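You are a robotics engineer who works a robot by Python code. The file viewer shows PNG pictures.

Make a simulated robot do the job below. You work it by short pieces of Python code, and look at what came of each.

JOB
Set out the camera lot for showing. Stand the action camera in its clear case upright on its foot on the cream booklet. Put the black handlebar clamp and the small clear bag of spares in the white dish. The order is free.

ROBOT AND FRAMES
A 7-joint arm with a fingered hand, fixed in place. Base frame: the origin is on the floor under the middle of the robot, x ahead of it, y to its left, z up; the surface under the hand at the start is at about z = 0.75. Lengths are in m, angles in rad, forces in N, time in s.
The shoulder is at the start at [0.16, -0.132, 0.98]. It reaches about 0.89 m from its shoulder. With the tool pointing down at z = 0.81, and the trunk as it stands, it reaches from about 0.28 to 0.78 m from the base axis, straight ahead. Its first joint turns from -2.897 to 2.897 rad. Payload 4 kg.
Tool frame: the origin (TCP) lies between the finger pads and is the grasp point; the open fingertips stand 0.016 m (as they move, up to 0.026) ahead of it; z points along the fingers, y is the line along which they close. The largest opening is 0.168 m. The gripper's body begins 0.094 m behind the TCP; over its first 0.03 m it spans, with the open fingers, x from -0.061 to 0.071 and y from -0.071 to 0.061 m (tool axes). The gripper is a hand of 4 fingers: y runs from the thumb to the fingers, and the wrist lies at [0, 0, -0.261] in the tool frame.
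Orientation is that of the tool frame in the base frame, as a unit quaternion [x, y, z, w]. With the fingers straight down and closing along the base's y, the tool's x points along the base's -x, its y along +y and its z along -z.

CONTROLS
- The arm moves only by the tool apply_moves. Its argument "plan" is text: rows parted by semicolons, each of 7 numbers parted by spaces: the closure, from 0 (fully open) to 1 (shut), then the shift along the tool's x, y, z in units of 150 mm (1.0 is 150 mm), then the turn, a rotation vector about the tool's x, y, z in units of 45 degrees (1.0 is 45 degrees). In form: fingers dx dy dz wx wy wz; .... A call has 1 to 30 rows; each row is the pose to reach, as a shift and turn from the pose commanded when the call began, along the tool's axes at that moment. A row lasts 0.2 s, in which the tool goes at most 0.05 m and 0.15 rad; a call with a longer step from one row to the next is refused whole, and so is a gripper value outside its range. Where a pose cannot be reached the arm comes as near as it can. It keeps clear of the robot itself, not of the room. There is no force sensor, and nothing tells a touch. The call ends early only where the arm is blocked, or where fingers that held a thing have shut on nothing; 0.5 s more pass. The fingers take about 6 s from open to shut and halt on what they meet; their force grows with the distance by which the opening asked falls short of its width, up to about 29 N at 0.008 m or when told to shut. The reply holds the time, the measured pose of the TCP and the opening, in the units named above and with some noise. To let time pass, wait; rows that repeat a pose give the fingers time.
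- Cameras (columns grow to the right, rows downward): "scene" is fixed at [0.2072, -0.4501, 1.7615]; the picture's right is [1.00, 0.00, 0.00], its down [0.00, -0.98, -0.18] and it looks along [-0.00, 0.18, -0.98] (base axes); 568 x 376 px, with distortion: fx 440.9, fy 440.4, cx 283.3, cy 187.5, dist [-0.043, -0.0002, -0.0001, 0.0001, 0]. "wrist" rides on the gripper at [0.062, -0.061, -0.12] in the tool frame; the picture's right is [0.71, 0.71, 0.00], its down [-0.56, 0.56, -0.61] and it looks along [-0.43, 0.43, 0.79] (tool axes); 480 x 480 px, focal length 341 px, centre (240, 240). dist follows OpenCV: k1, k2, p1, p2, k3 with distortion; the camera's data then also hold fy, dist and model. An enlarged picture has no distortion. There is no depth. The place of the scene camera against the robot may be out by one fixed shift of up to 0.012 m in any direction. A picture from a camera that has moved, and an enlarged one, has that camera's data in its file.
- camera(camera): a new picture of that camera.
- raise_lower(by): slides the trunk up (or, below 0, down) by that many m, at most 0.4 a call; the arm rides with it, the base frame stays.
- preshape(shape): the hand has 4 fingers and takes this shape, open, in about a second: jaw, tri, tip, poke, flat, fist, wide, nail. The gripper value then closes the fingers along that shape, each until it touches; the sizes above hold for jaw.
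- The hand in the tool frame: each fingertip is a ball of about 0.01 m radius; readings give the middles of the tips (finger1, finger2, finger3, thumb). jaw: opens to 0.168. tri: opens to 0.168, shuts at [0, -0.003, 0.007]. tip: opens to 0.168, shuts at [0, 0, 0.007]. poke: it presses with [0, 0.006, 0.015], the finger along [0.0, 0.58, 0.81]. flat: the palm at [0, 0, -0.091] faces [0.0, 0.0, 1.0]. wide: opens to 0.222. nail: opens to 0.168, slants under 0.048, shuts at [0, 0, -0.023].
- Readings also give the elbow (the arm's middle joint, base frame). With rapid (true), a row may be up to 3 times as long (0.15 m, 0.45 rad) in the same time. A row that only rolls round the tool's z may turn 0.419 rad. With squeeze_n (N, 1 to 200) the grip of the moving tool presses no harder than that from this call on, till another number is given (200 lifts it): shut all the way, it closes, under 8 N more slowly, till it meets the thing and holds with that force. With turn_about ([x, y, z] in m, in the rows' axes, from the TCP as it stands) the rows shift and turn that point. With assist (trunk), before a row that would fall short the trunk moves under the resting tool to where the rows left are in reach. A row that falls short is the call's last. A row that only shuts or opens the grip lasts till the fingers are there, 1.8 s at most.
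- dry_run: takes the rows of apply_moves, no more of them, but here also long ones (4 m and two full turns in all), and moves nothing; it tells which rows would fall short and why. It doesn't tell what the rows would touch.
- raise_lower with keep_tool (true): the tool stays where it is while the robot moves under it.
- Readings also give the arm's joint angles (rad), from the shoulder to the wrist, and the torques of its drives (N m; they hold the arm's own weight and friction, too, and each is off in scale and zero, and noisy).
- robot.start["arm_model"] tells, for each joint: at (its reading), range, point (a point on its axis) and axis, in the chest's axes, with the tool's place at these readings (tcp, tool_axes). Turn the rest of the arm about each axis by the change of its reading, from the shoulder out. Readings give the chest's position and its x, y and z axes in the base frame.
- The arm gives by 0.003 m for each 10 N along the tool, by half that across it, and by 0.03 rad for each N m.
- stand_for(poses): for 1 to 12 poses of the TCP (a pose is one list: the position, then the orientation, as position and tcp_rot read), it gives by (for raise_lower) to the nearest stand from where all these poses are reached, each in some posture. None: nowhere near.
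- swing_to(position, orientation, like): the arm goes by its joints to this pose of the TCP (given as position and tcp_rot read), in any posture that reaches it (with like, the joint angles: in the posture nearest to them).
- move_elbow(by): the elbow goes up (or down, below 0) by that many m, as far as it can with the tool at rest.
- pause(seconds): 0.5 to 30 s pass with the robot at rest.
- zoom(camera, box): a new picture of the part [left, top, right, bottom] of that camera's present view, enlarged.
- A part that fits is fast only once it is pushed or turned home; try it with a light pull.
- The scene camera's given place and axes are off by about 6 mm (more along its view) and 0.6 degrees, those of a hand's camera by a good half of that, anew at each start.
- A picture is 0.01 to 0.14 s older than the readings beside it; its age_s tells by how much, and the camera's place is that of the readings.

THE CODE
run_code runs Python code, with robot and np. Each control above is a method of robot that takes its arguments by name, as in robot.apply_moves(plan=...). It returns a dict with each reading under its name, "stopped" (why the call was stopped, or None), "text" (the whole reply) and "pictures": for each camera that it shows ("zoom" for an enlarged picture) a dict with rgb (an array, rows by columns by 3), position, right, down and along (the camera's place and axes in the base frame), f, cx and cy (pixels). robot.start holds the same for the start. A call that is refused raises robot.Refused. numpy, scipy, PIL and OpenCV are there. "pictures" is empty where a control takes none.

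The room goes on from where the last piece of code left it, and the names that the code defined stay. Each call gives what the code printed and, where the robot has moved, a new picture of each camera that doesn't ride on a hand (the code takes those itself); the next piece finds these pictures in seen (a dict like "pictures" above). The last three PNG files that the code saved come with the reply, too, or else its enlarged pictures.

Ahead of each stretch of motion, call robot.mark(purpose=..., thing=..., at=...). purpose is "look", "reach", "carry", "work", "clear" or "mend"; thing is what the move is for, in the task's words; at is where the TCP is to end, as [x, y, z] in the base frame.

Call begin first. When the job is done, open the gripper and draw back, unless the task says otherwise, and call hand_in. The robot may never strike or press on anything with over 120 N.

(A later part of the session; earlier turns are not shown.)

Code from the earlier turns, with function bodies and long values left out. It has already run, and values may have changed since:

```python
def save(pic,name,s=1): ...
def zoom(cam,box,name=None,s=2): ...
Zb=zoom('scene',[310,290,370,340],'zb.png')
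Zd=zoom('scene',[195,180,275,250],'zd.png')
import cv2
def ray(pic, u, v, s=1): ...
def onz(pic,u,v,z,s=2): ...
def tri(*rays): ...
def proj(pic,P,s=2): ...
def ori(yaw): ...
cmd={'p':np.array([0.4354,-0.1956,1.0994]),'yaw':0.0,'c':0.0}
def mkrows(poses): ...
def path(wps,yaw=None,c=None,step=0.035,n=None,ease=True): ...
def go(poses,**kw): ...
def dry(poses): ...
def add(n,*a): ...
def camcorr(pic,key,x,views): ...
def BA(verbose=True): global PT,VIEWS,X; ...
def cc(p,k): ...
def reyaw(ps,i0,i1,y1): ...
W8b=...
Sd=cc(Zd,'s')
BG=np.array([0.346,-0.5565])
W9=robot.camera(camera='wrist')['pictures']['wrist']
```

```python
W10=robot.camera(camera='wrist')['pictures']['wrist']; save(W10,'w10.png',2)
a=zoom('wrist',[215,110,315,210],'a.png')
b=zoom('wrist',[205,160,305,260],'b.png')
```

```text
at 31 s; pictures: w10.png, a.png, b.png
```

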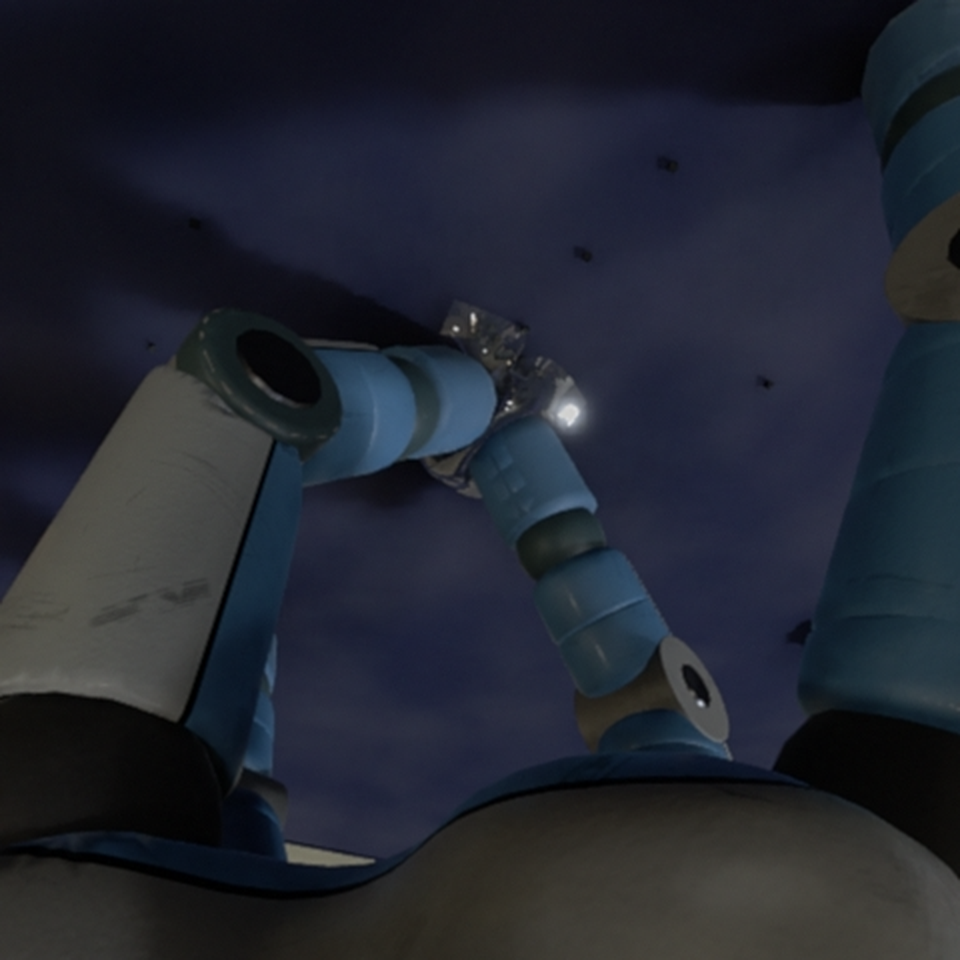

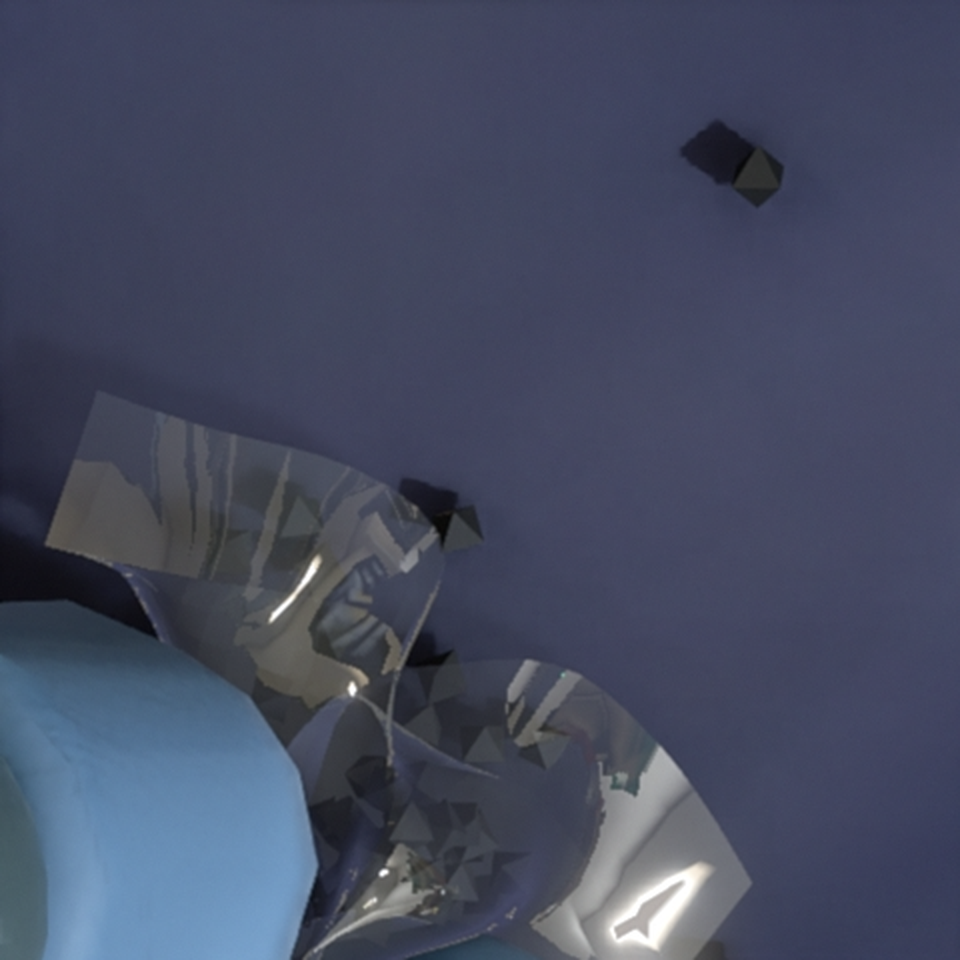

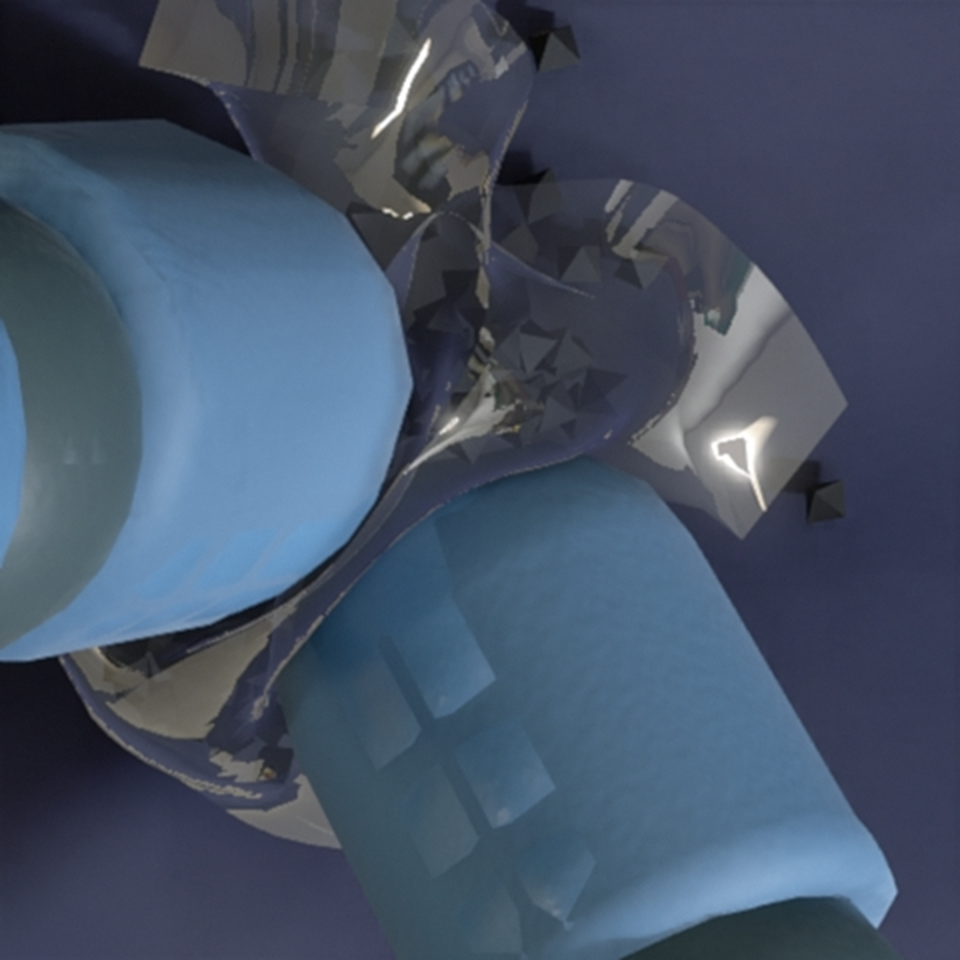

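```python
robot.mark(purpose='mend',thing='small clear bag of spares',at=[BG[0],BG[1],0.7685])
r=go([([BG[0],BG[1],0.7685],-67.5,0.915)]*2,squeeze_n=3)
W11=robot.camera(camera='wrist')['pictures']['wrist']; save(W11,'w11.png',2)
b=zoom('wrist',[180,130,320,270],'b.png')
```

```text
time_s: 32.0
position: [0.3469, -0.555, 0.7688]
tcp_rot: [0.555, 0.832, 0.001, -0.001]
gripper_width: 0.0159
shape: tip
fingertips: [[0.1218, -0.0001, -0.0106], [0.0002, 0.017, 0.0071], [-0.1223, -0.0001, -0.0125], [-0.0001, -0.0172, 0.0073]]
joint angles: [1.201, -0.145, 0.888, 1.429, 0.0, 0.826, -1.45]
joint torques: [0.15, -0.08, -15.62, -4.6, -0.08, -0.03, 0.04]
elbow: [0.2324, -0.3513, 1.1957]
joints allow a turn about the tool's z of: [4.538, -1.571]
trunk travel left (down, up): [-0.543, 0.047]
chest position: [-0.0004, 0.0002, 1.06]
chest axes: [[1.0, 0.0, 0.0], [0.0, 1.0, 0.0001], [0.0, -0.0001, 1.0]]
stopped None cmd {'p': array([ 0.346 , -0.5565,  0.7685]), 'yaw': -67.5, 'c': 0.915}
at 33 s; pictures: scene, w11.png, b.png
```

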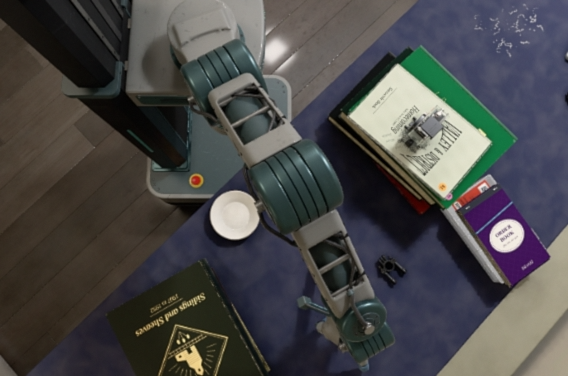

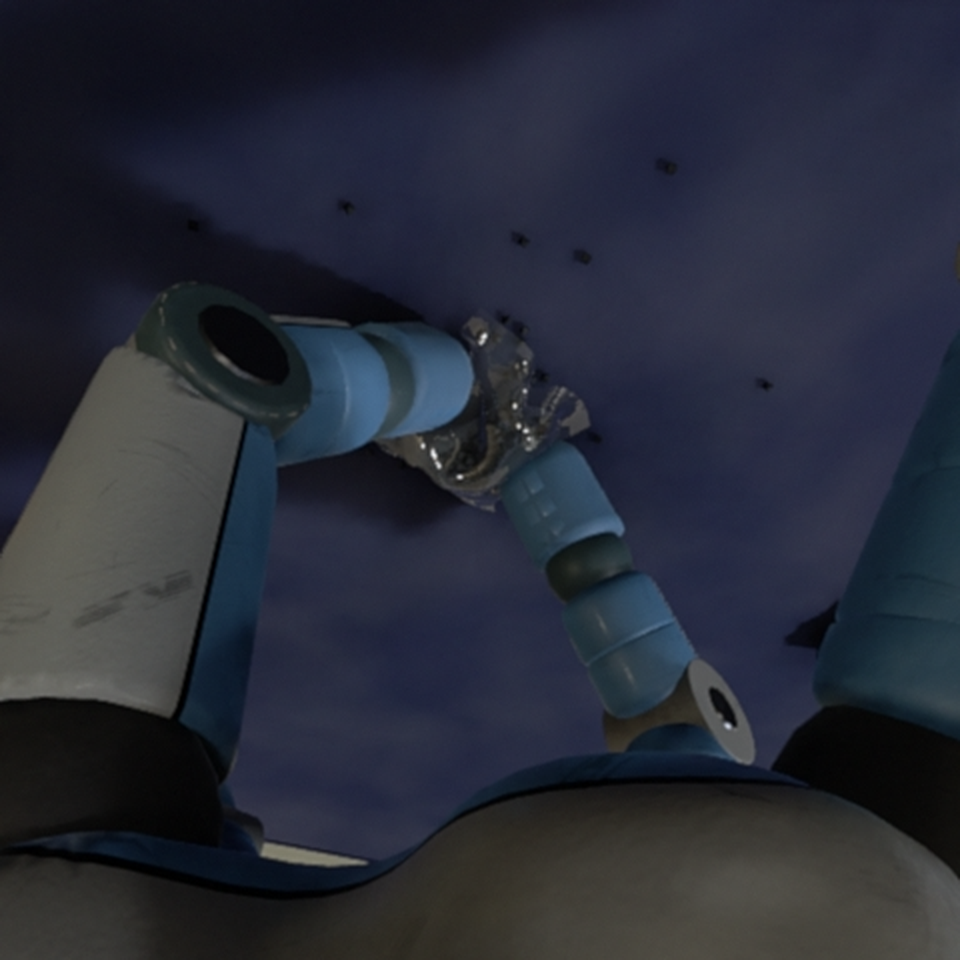

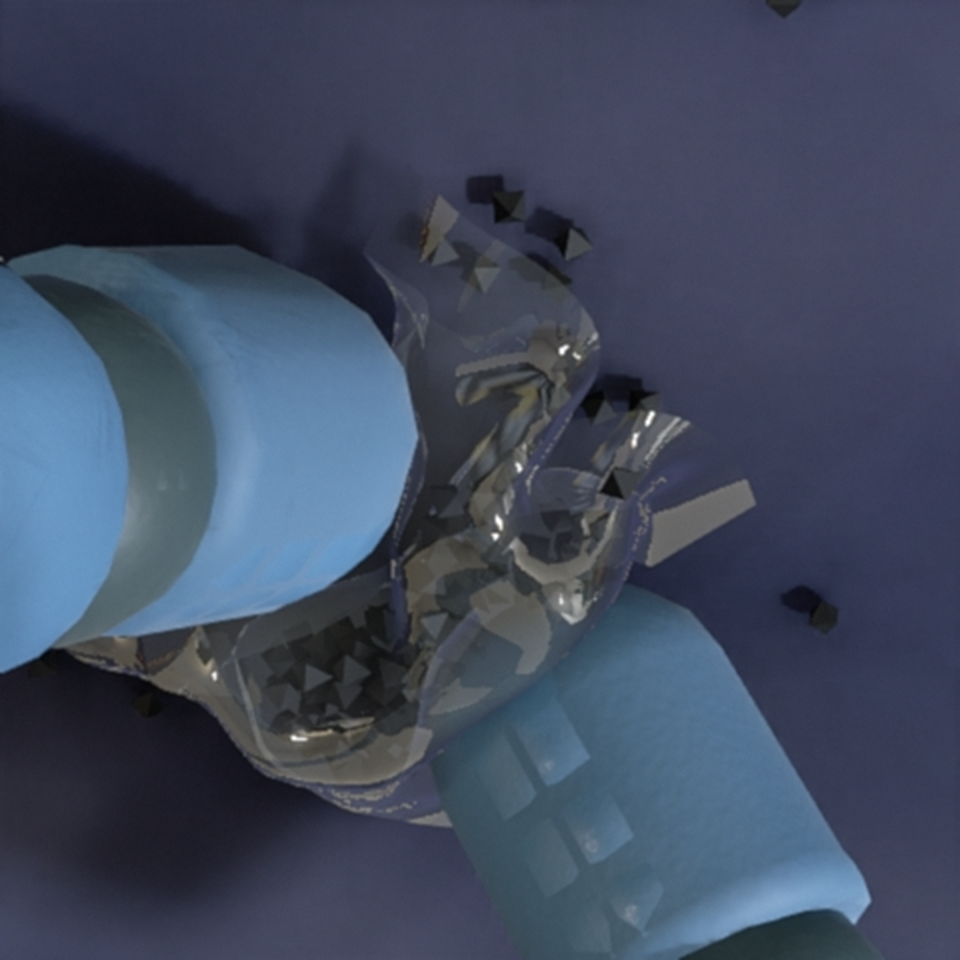

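```python
robot.mark(purpose='carry',thing='small clear bag of spares',at=[0.113,-0.342,0.78])
r=go([([BG[0],BG[1],z],-67.5,0.915) for z in (0.772,0.778,0.786,0.795)])
W12=robot.camera(camera='wrist')['pictures']['wrist']; save(W12,'w12.png',2)
b=zoom('wrist',[150,100,330,280],'b.png')
```

```text
time_s: 34.5
position: [0.3456, -0.5566, 0.7947]
tcp_rot: [0.555, 0.832, 0.001, -0.002]
gripper_width: 0.0139
shape: tip
fingertips: [[0.1245, -0.0005, -0.0131], [0.0001, 0.0156, 0.0063], [-0.1242, 0.0006, -0.013], [0.0006, -0.0159, 0.0068]]
joint angles: [1.199, -0.141, 0.831, 1.433, 0.0, 0.881, -1.452]
joint torques: [0.43, 0.3, -16.21, -5.49, 0.02, 0.08, -0.01]
elbow: [0.2273, -0.3424, 1.2096]
joints allow a turn about the tool's z of: [4.538, -1.571]
trunk travel left (down, up): [-0.543, 0.047]
chest position: [-0.0003, -0.0, 1.06]
chest axes: [[1.0, 0.0, -0.0001], [0.0, 1.0, 0.0003], [0.0001, -0.0003, 1.0]]
stopped None cmd {'p': array([ 0.346 , -0.5565,  0.795 ]), 'yaw': -67.5, 'c': 0.915}
at 35 s; pictures: scene, w12.png, b.png
```

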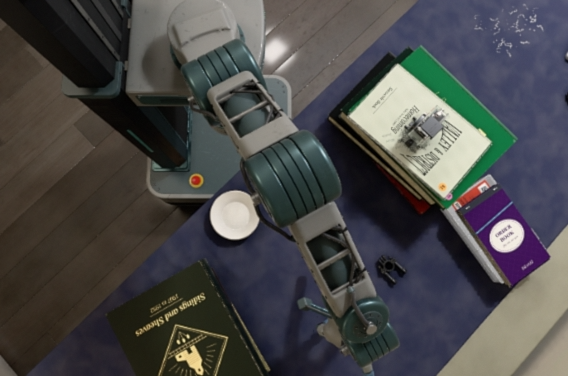

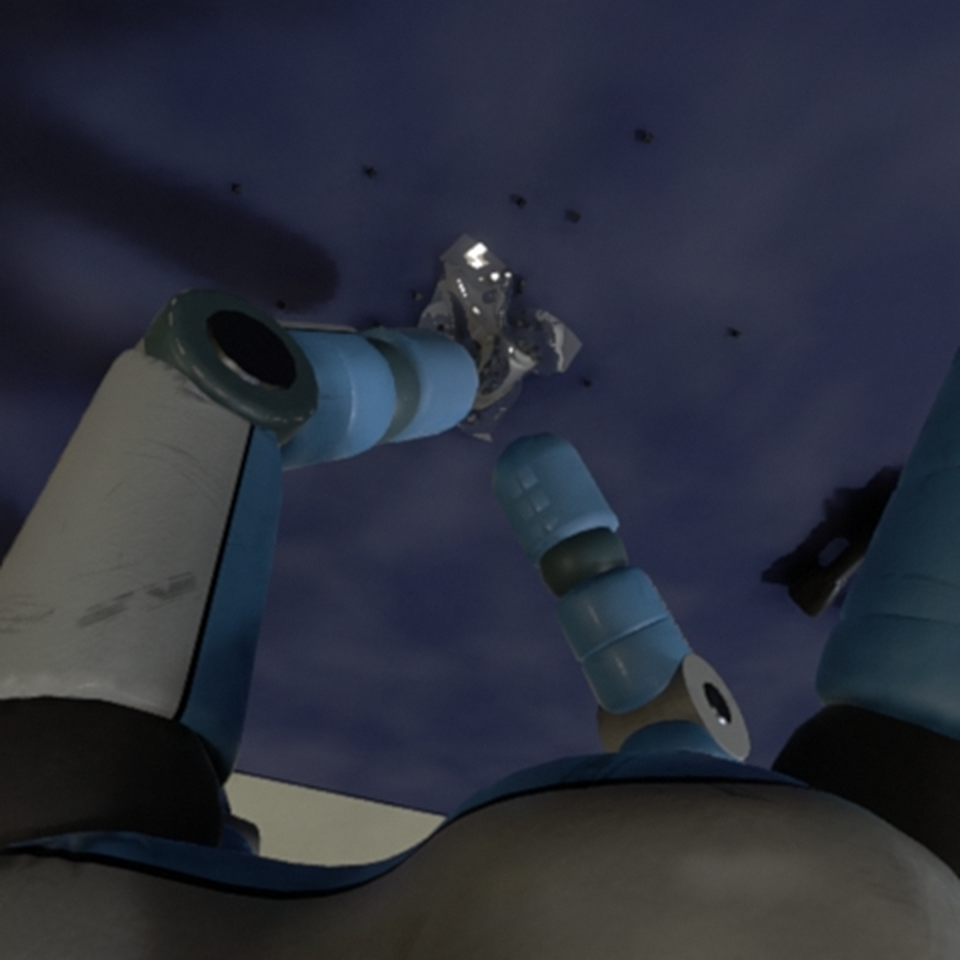

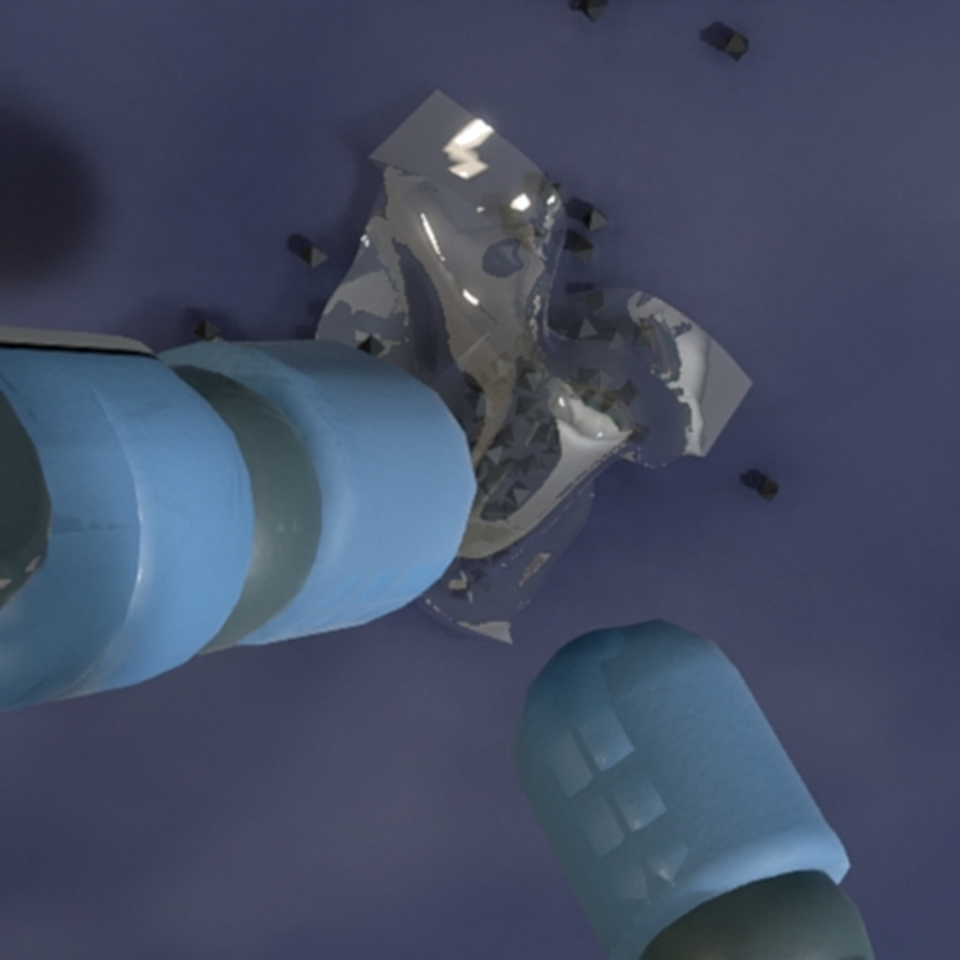

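```python
robot.mark(purpose='mend',thing='small clear bag of spares',at=[BG[0],BG[1],0.769])
r=go([(cmd['p'],-67.5,0.72)],squeeze_n=8)
W13=robot.camera(camera='wrist')['pictures']['wrist']; save(W13,'w13.png',2)
W13b=zoom('wrist',[170,100,310,240],'b.png')
Zb2=zoom('scene',[300,280,380,345],'zb2.png')
```

```text
time_s: 35.7
position: [0.3455, -0.5567, 0.795]
tcp_rot: [0.555, 0.832, 0.001, -0.002]
gripper_width: 0.0468
shape: tip
fingertips: [[0.1245, -0.0005, -0.0131], [0.0014, 0.0321, 0.0073], [-0.1242, 0.0006, -0.013], [-0.0005, -0.0335, 0.0064]]
joint angles: [1.199, -0.14, 0.831, 1.431, 0.0, 0.881, -1.452]
joint torques: [0.36, 0.3, -15.85, -5.24, 0.05, 0.02, 0.01]
elbow: [0.2273, -0.3424, 1.2096]
joints allow a turn about the tool's z of: [4.538, -1.571]
trunk travel left (down, up): [-0.543, 0.047]
chest position: [-0.0004, 0.0001, 1.06]
chest axes: [[1.0, 0.0, 0.0], [0.0, 1.0, 0.0001], [0.0, -0.0001, 1.0]]
stopped None cmd {'p': array([ 0.346 , -0.5565,  0.795 ]), 'yaw': -67.5, 'c': 0.72}
at 36 s; pictures: scene, w13.png, b.png, zb2.png
```

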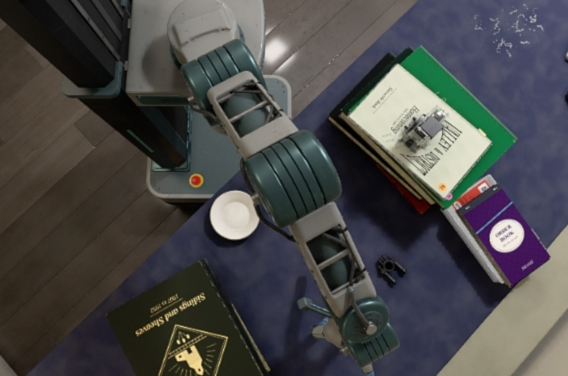

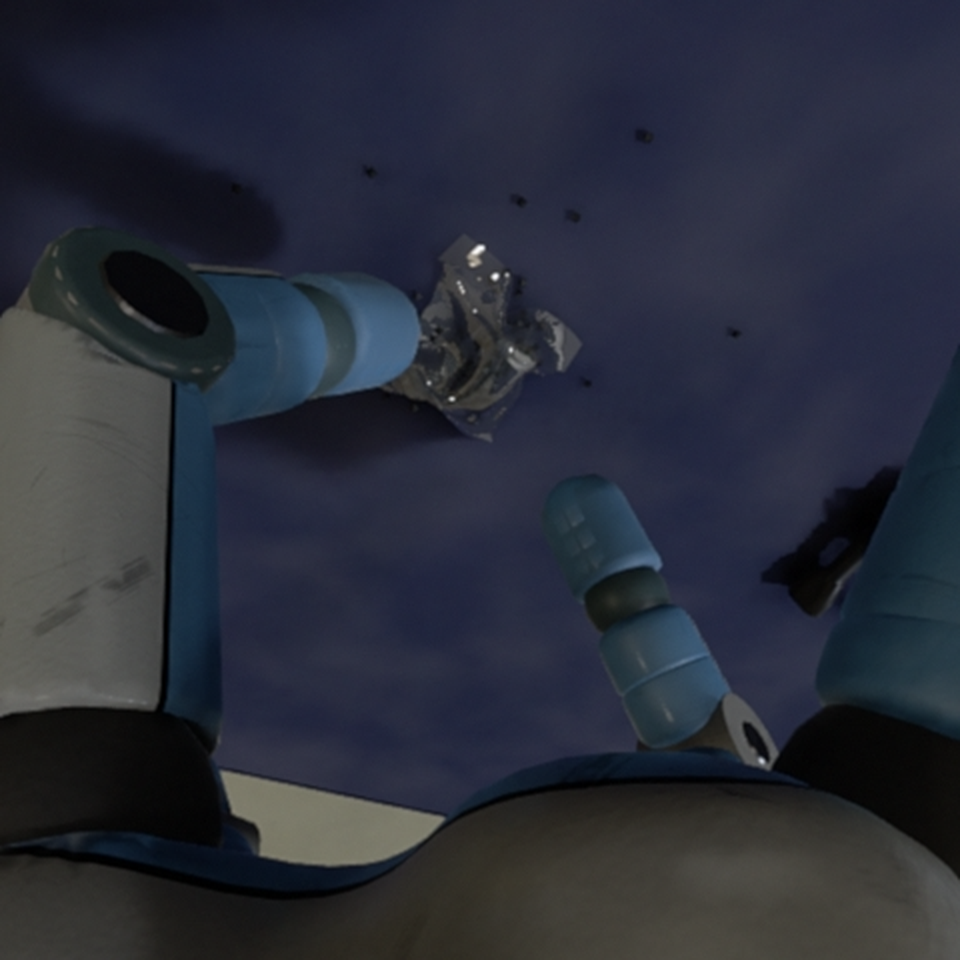

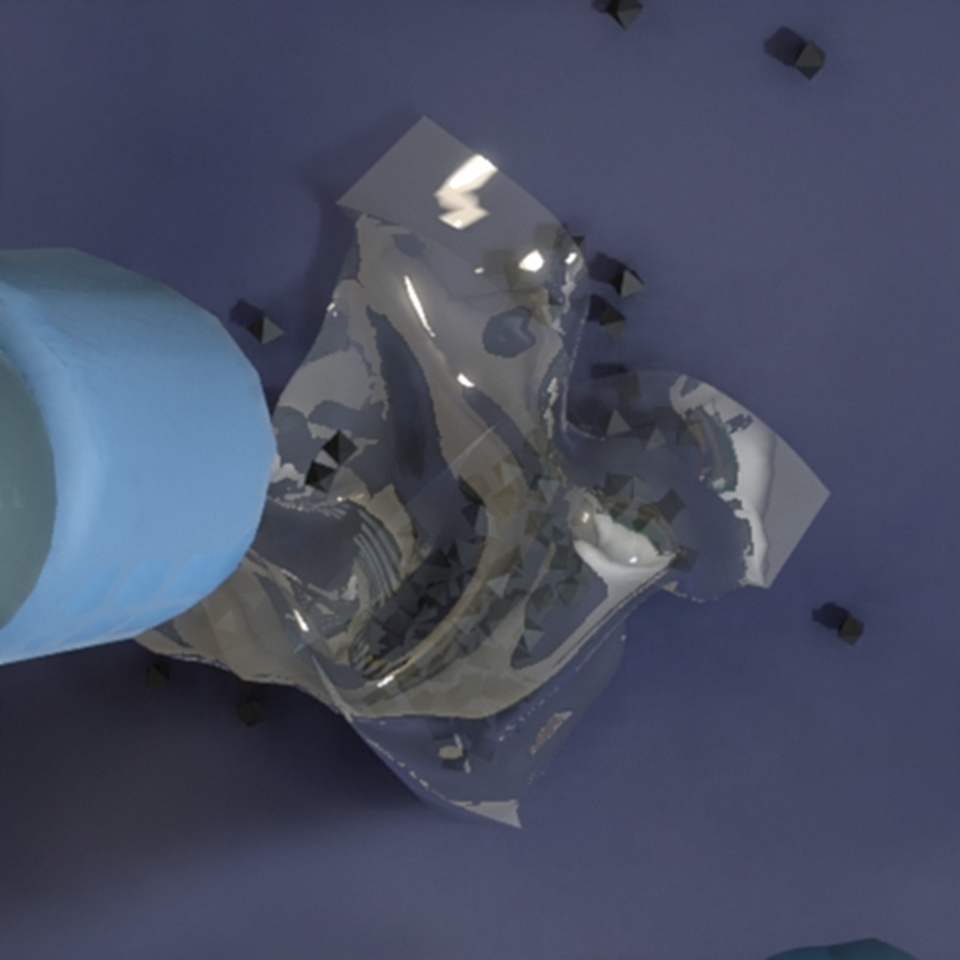

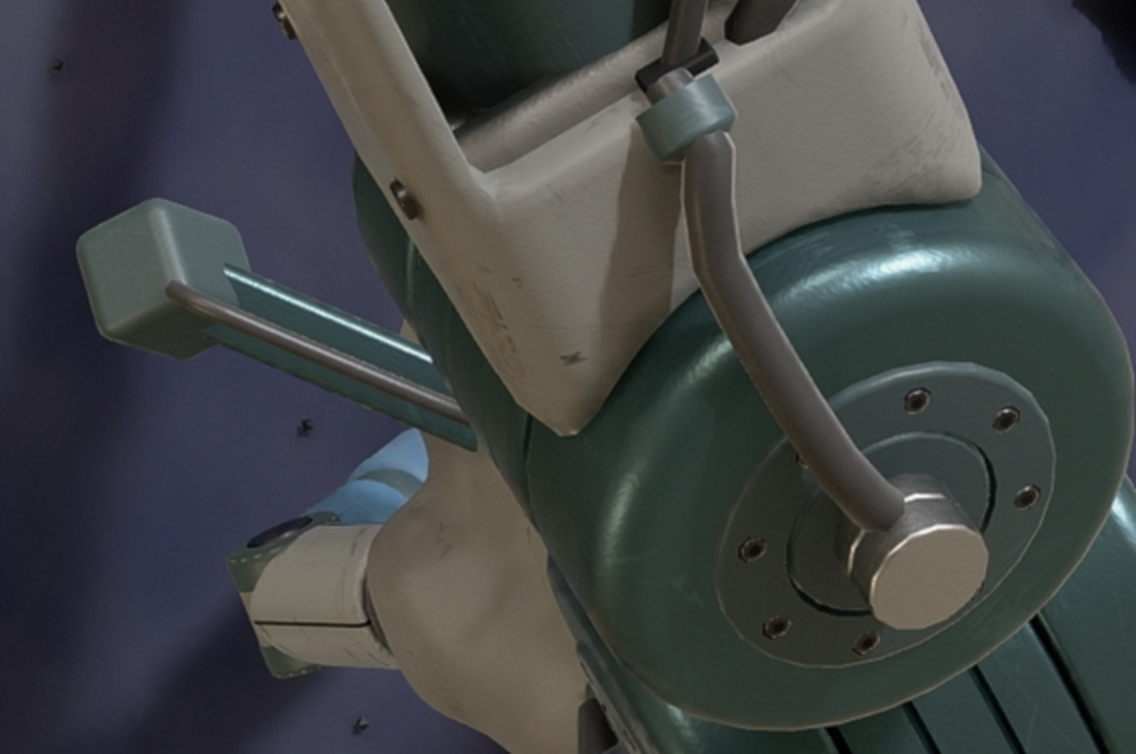

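```python
def tf(P,yaw=-67.5,o=BG): 
    q=ori(yaw).inv().apply(np.array(P)-np.r_[o,0]); return np.round([q[0]*1000,q[1]*1000],1)
C13=cc(W13b,'wx')
for n,uv in [('c1',(425,117)),('c1i',(338,204)),('fold top',(580,255)),('fold low',(565,425)),('lobe2 top',(680,372)),('c2',(830,492)),('c2i',(766,586)),('c3',(521,826)),('c4',(135,640)),('side',(275,420)),('grains',(450,600)),('grains2',(630,520)),('grains3',(475,495)),('mid lobe',(460,230))]:
    print(n,tf(onz(C13,*uv,0.755)),tf(onz(C13,*uv,0.762)))
# rectified view
def rect(pic,z,yaw,o,half=0.05,n=900):
    g=np.linspace(-half,half,n); Bq,Aq=np.meshgrid(g,-g)
    P=ori(yaw).apply(np.stack([Aq,Bq,0*Aq],-1).reshape(-1,3))+np.r_[o,z]
    q=P-pic['position']; d=q@pic['along']
    u=(q@pic['right']/d*pic['f']+pic['cx']).reshape(n,n).astype('f4'); v=(q@pic['down']/d*pic['f']+pic['cy']).reshape(n,n).astype('f4')
    im=cv2.remap(pic['rgb'],u,v,cv2.INTER_CUBIC)
    im=np.clip(im.astype(float)*1.6,0,255).astype('u1')
    for k in np.arange(-half,half+1e-6,0.01):
        i=int((k+half)/(2*half)*(n-1)); col=(255,255,0) if abs(k)<1e-6 else (0,160,0)
        cv2.line(im,(i,0),(i,n),col,1); cv2.line(im,(0,i),(n,i),col,1)
    return im
save(rect(C13,0.757,-67.5,BG),'rect.png')
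```

```text
c1 [ 18.2 -25.5] [ 19.9 -27. ]
c1i [  9.7 -25.6] [ 11.7 -27.1]
fold top [ 19.1 -11.1] [ 20.8 -13.2]
fold low [ 9.5 -2.5] [11.6 -5. ]
lobe2 top [18.2  0.4] [20.  -2.3]
c2 [19.9 15.5] [21.5 12.2]
c2i [11.3 18.1] [13.3 14.7]
c3 [-17.9  20.9] [-14.6  17.4]
c4 [-27.  -13.2] [-23.3 -15.2]
side [ -5.4 -17.9] [ -2.7 -19.7]
grains [-6.9  1.8] [-4.1 -0.9]
grains2 [7.6 6.6] [9.8 3.7]
grains3 [ 0.8 -3.2] [ 3.2 -5.7]
mid lobe [ 14.4 -18.3] [ 16.2 -20.1]
at 36 s; pictures: rect.png
```

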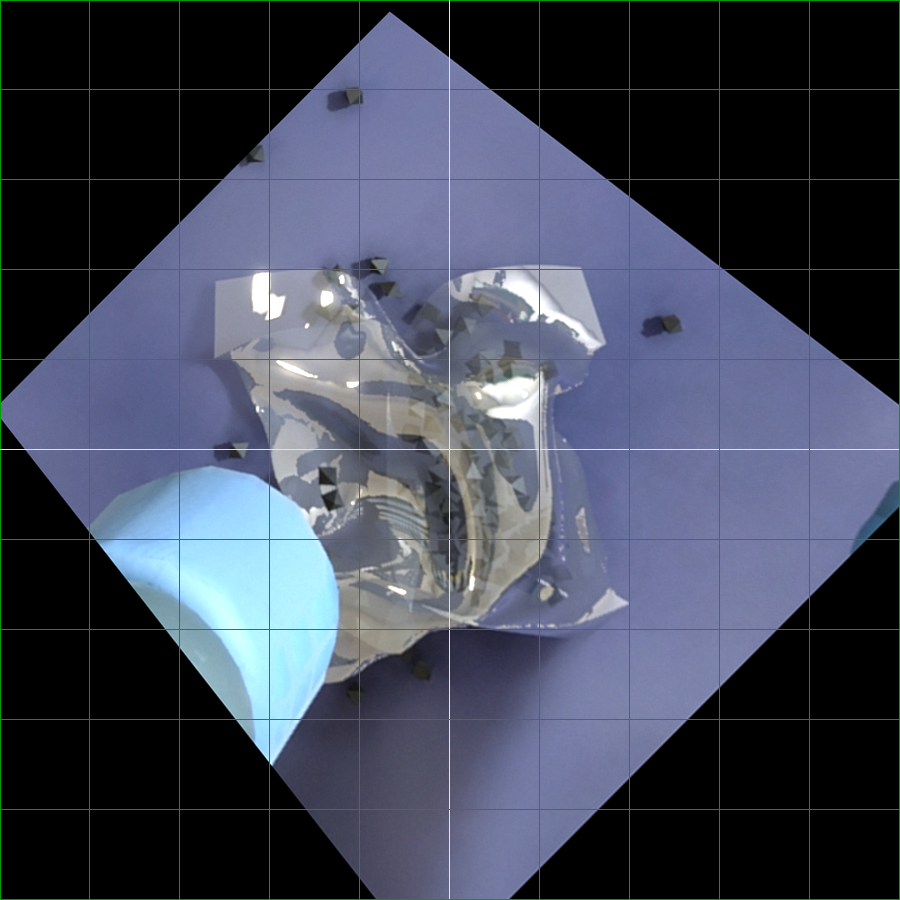

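```python
def ab(a,b,z,yaw=-67.5,o=BG):
    q=ori(yaw).apply([a/1000,b/1000,0])+np.r_[o,0]; q[2]=z; return q
T=ab(14.5,-4.5,0.7685)
robot.mark(purpose='mend',thing='small clear bag of spares',at=T.tolist())
ps=[(ab(7,-2,0.792),-67.5,0.69),(ab(13,-4,0.786),-67.5,0.67),(ab(14.5,-4.5,0.778),-67.5,0.67),(ab(14.5,-4.5,0.772),-67.5,0.67),(T,-67.5,0.67),(T,-67.5,0.88)]
r=go(ps,squeeze_n=4)
W14b=zoom('wrist',[150,130,330,310],'b.png')
save(rect(cc(W14b,'wx'),0.759,-67.5,T[:2]),'rect.png')
```

```text
time_s: 38.5
position: [0.3363, -0.5467, 0.7685]
tcp_rot: [0.555, 0.832, 0.001, -0.002]
gripper_width: 0.0217
shape: tip
fingertips: [[0.1112, -0.0002, -0.0019], [0.0005, 0.0147, 0.005], [-0.1107, 0.0003, -0.0025], [0.0009, -0.0167, 0.0051]]
joint angles: [1.206, -0.145, 0.841, 1.517, 0.0, 0.785, -1.456]
joint torques: [0.4, 0.24, -15.72, -4.91, 0.04, 0.01, 0.02]
elbow: [0.2292, -0.3456, 1.2081]
joints allow a turn about the tool's z of: [4.712, -1.571]
trunk travel left (down, up): [-0.543, 0.047]
chest position: [-0.0004, 0.0001, 1.06]
chest axes: [[1.0, 0.0, 0.0], [0.0, 1.0, 0.0001], [0.0, -0.0001, 1.0]]
stopped None cmd {'p': array([ 0.3363, -0.5448,  0.7685]), 'yaw': -67.5, 'c': 0.88}
at 39 s; pictures: scene, b.png, rect.png
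```

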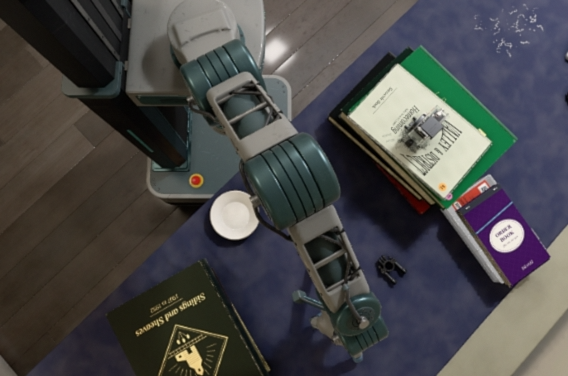

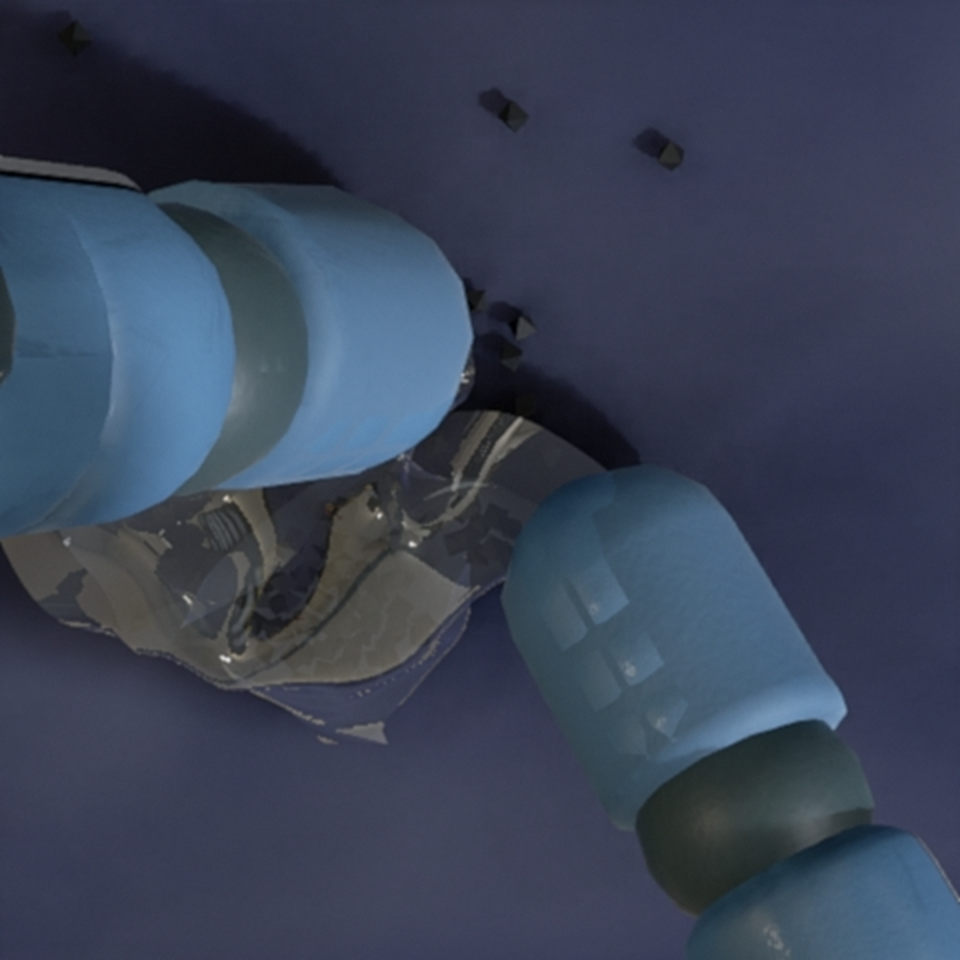

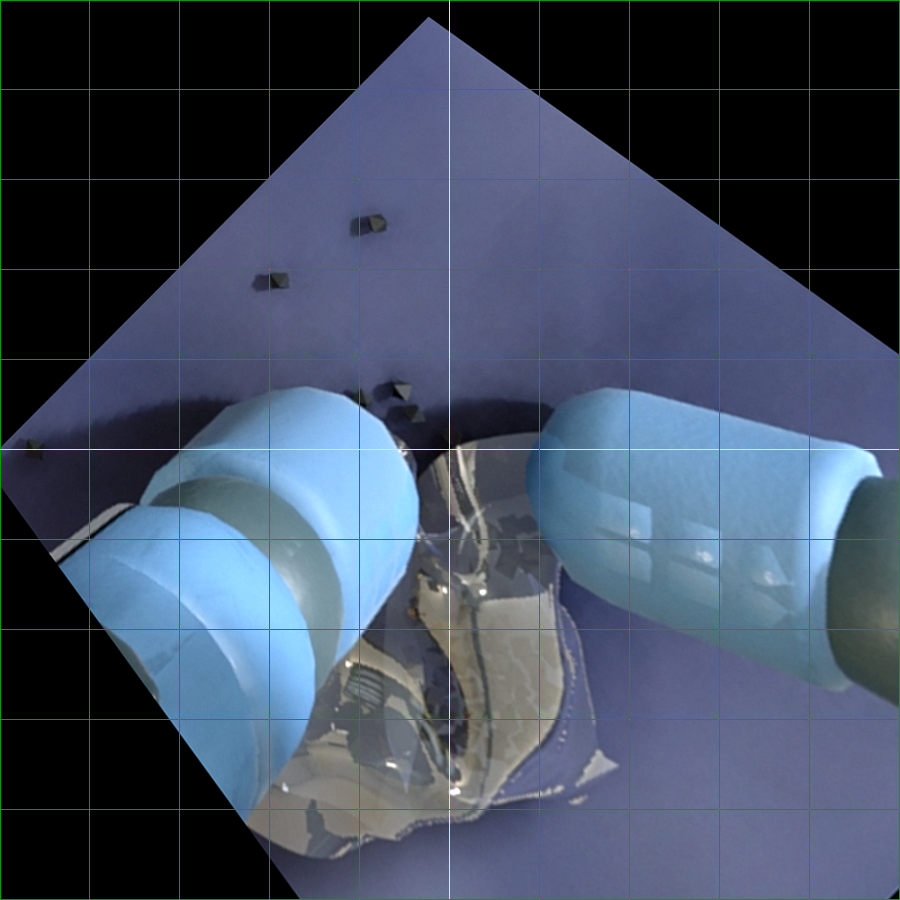

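```python
r=go([(T,-67.5,1.0)],squeeze_n=4)
a=zoom('wrist',[150,130,330,310],'a.png')
r=go([([T[0],T[1],z],-67.5,1.0) for z in (0.772,0.778,0.786,0.795)])
W15b=zoom('wrist',[150,130,330,310],'b.png')
W15=robot.camera(camera='wrist')['pictures']['wrist']; save(W15,'w15.png',2)
```

```text
time_s: 43.0
position: [0.3363, -0.5465, 0.769]
tcp_rot: [0.555, 0.832, 0.001, -0.001]
gripper_width: 0.0
shape: tip
fingertips: [[0.1145, 0.0009, -0.0054], [0.0004, 0.0083, 0.0071], [-0.1157, 0.0003, -0.0061], [0.0003, -0.0055, 0.0068]]
joint angles: [1.208, -0.145, 0.841, 1.518, -0.002, 0.785, -1.456]
joint torques: [0.46, 0.36, -14.95, -4.69, 0.21, 0.05, 0.01]
elbow: [0.2292, -0.3456, 1.2081]
joints allow a turn about the tool's z of: [4.712, -1.571]
trunk travel left (down, up): [-0.543, 0.047]
chest position: [-0.0004, 0.0003, 1.06]
chest axes: [[1.0, 0.0, 0.0], [0.0, 1.0, 0.0], [0.0, 0.0, 1.0]]
stopped None cmd {'p': array([ 0.3363, -0.5448,  0.7685]), 'yaw': -67.5, 'c': 1.0}
time_s: 45.0
position: [0.3358, -0.543, 0.7935]
tcp_rot: [0.555, 0.832, 0.001, -0.001]
gripper_width: 0.0
shape: tip
fingertips: [[0.1093, 0.0008, -0.0009], [0.0002, 0.0082, 0.0082], [-0.1082, 0.0002, -0.0017], [0.0003, -0.0055, 0.0068]]
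joint angles: [1.206, -0.143, 0.778, 1.529, 0.0, 0.836, -1.456]
joint torques: [0.23, 0.26, -15.07, -5.29, 0.01, 0.07, 0.0]
elbow: [0.2214, -0.3381, 1.2246]
joints allow a turn about the tool's z of: [4.712, -1.571]
trunk travel left (down, up): [-0.543, 0.047]
chest position: [-0.0004, 0.0001, 1.06]
chest axes: [[1.0, 0.0, 0.0], [0.0, 1.0, 0.0001], [0.0, -0.0001, 1.0]]
stopped None cmd {'p': array([ 0.3363, -0.5448,  0.795 ]), 'yaw': -67.5, 'c': 1.0}
at 46 s; pictures: scene, a.png, b.png, w15.png
```

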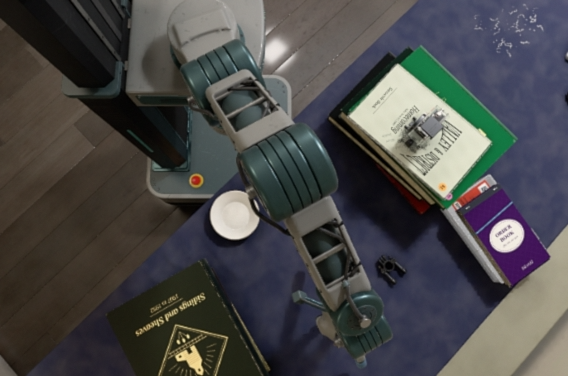

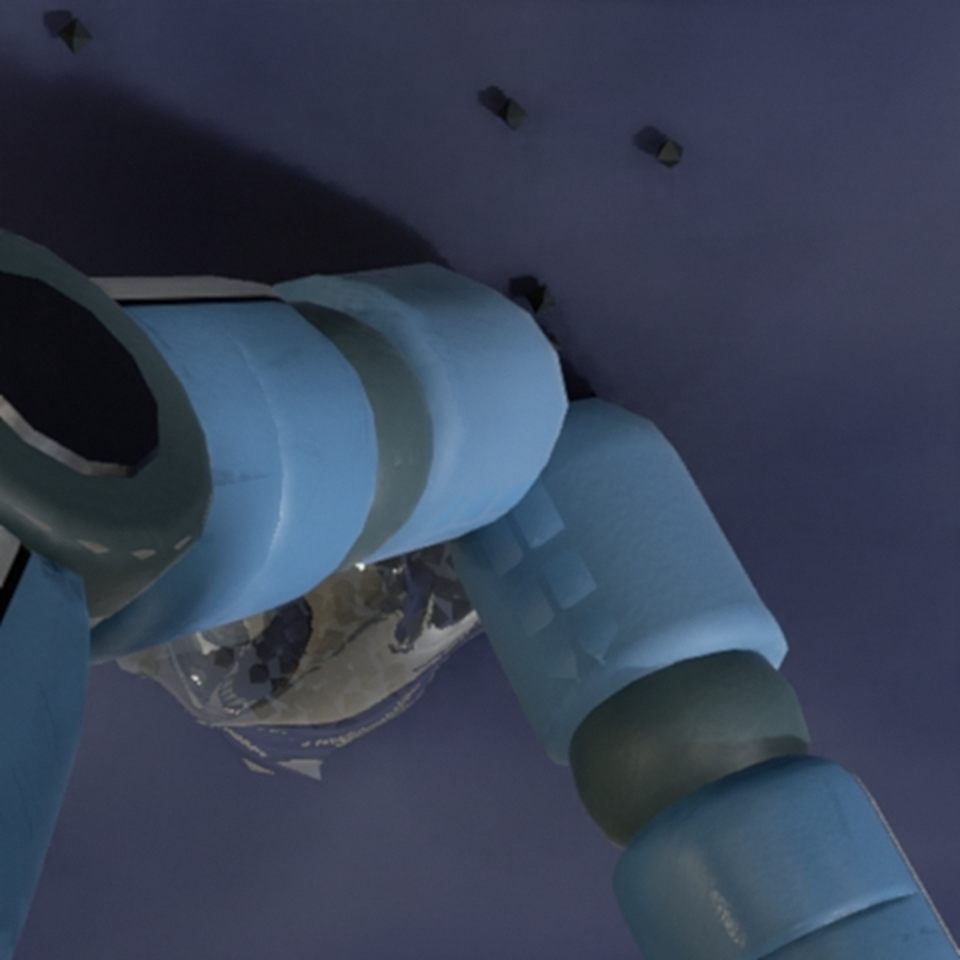

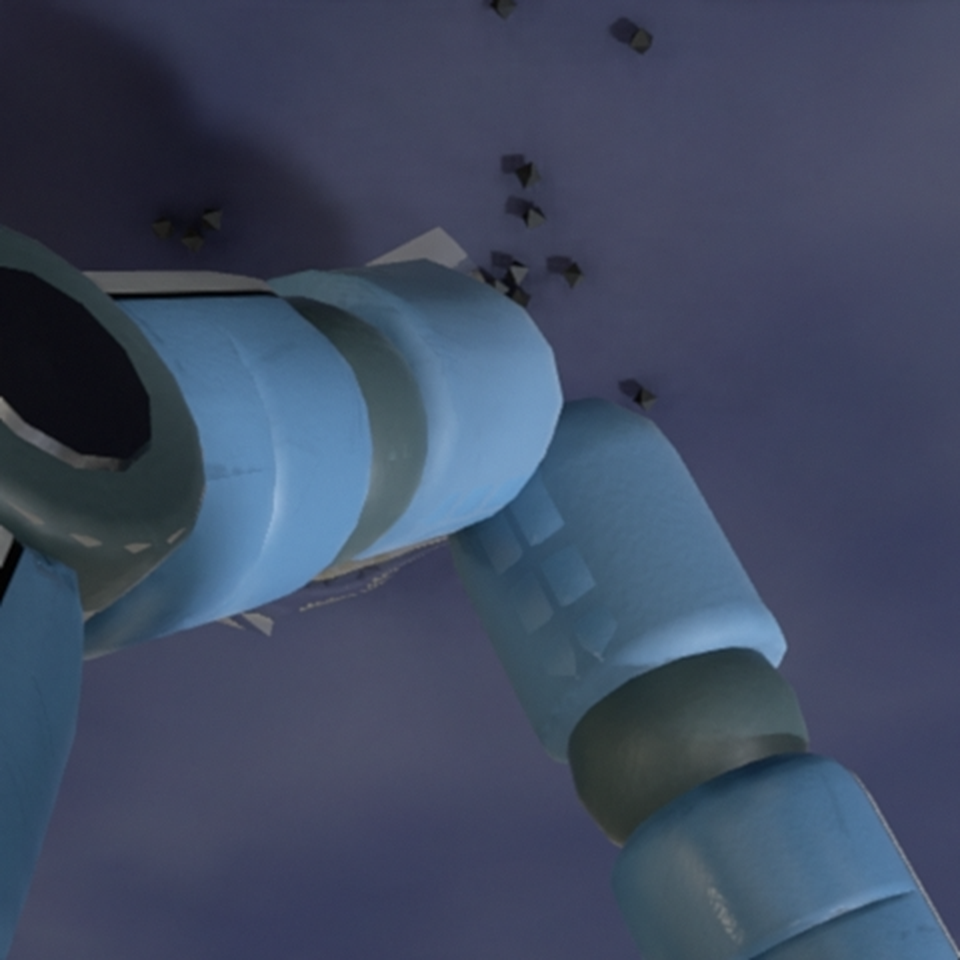

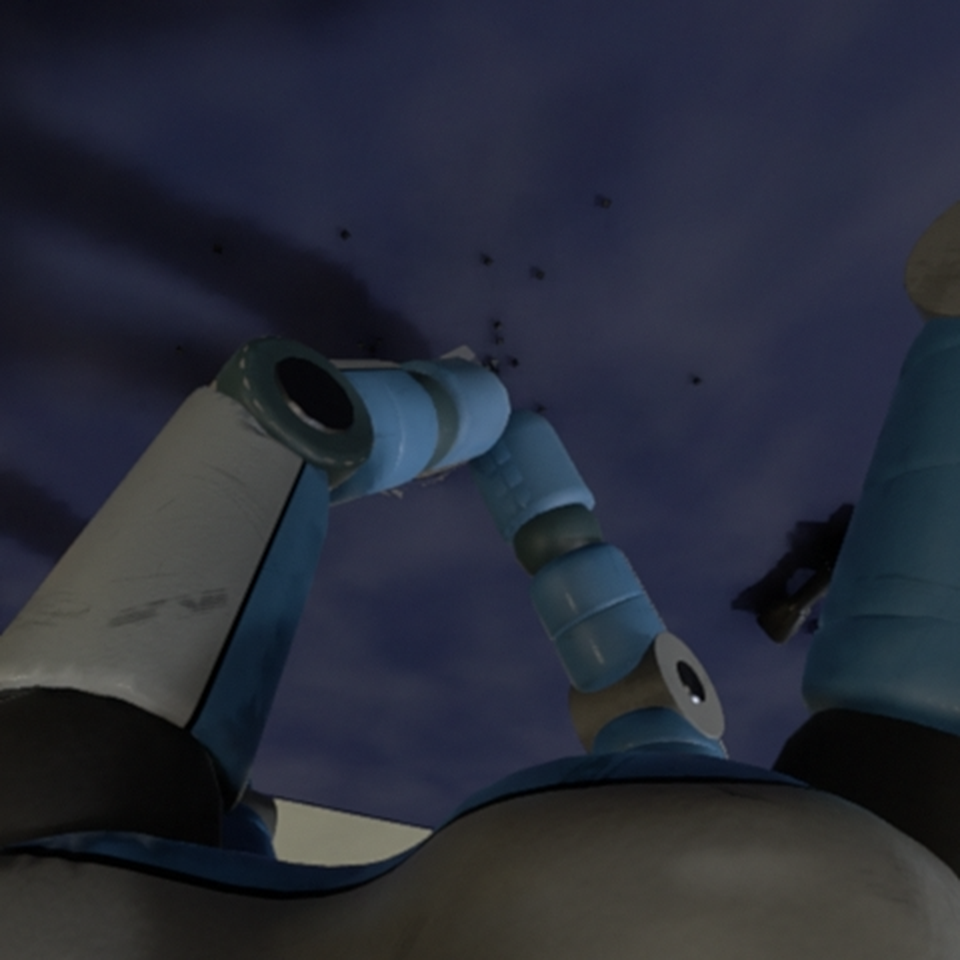

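```python
T2=ab(-7,-4,0.795)
robot.mark(purpose='mend',thing='small clear bag of spares',at=ab(-7,-4,0.769).tolist())
ps=path([T2],c=0.65,n=8)
r=go(ps,squeeze_n=8)
W16b=zoom('wrist',[160,95,320,255],'b.png')
save(rect(cc(W16b,'wx'),0.757,-67.5,BG),'rect.png')
W16=robot.camera(camera='wrist')['pictures']['wrist']; save(W16,'w16.png',2)
```

```text
time_s: 47.8
position: [0.3444, -0.5652, 0.7961]
tcp_rot: [0.555, 0.832, 0.001, -0.001]
gripper_width: 0.0597
shape: tip
fingertips: [[0.1237, 0.0003, -0.0129], [0.0003, 0.0384, 0.0061], [-0.1244, 0.0007, -0.0119], [0.0007, -0.0384, 0.0062]]
joint angles: [1.196, -0.126, 0.852, 1.388, 0.0, 0.904, -1.464]
joint torques: [0.42, 0.39, -15.85, -5.43, 0.04, 0.09, -0.03]
elbow: [0.2295, -0.3501, 1.2024]
joints allow a turn about the tool's z of: [4.712, -1.571]
trunk travel left (down, up): [-0.543, 0.047]
chest position: [-0.0004, 0.0001, 1.06]
chest axes: [[1.0, 0.0, 0.0], [0.0, 1.0, 0.0001], [0.0, -0.0001, 1.0]]
stopped None cmd {'p': array([ 0.345 , -0.5645,  0.795 ]), 'yaw': np.float64(-67.5), 'c': 0.65}
at 48 s; pictures: scene, b.png, rect.png, w16.png
```

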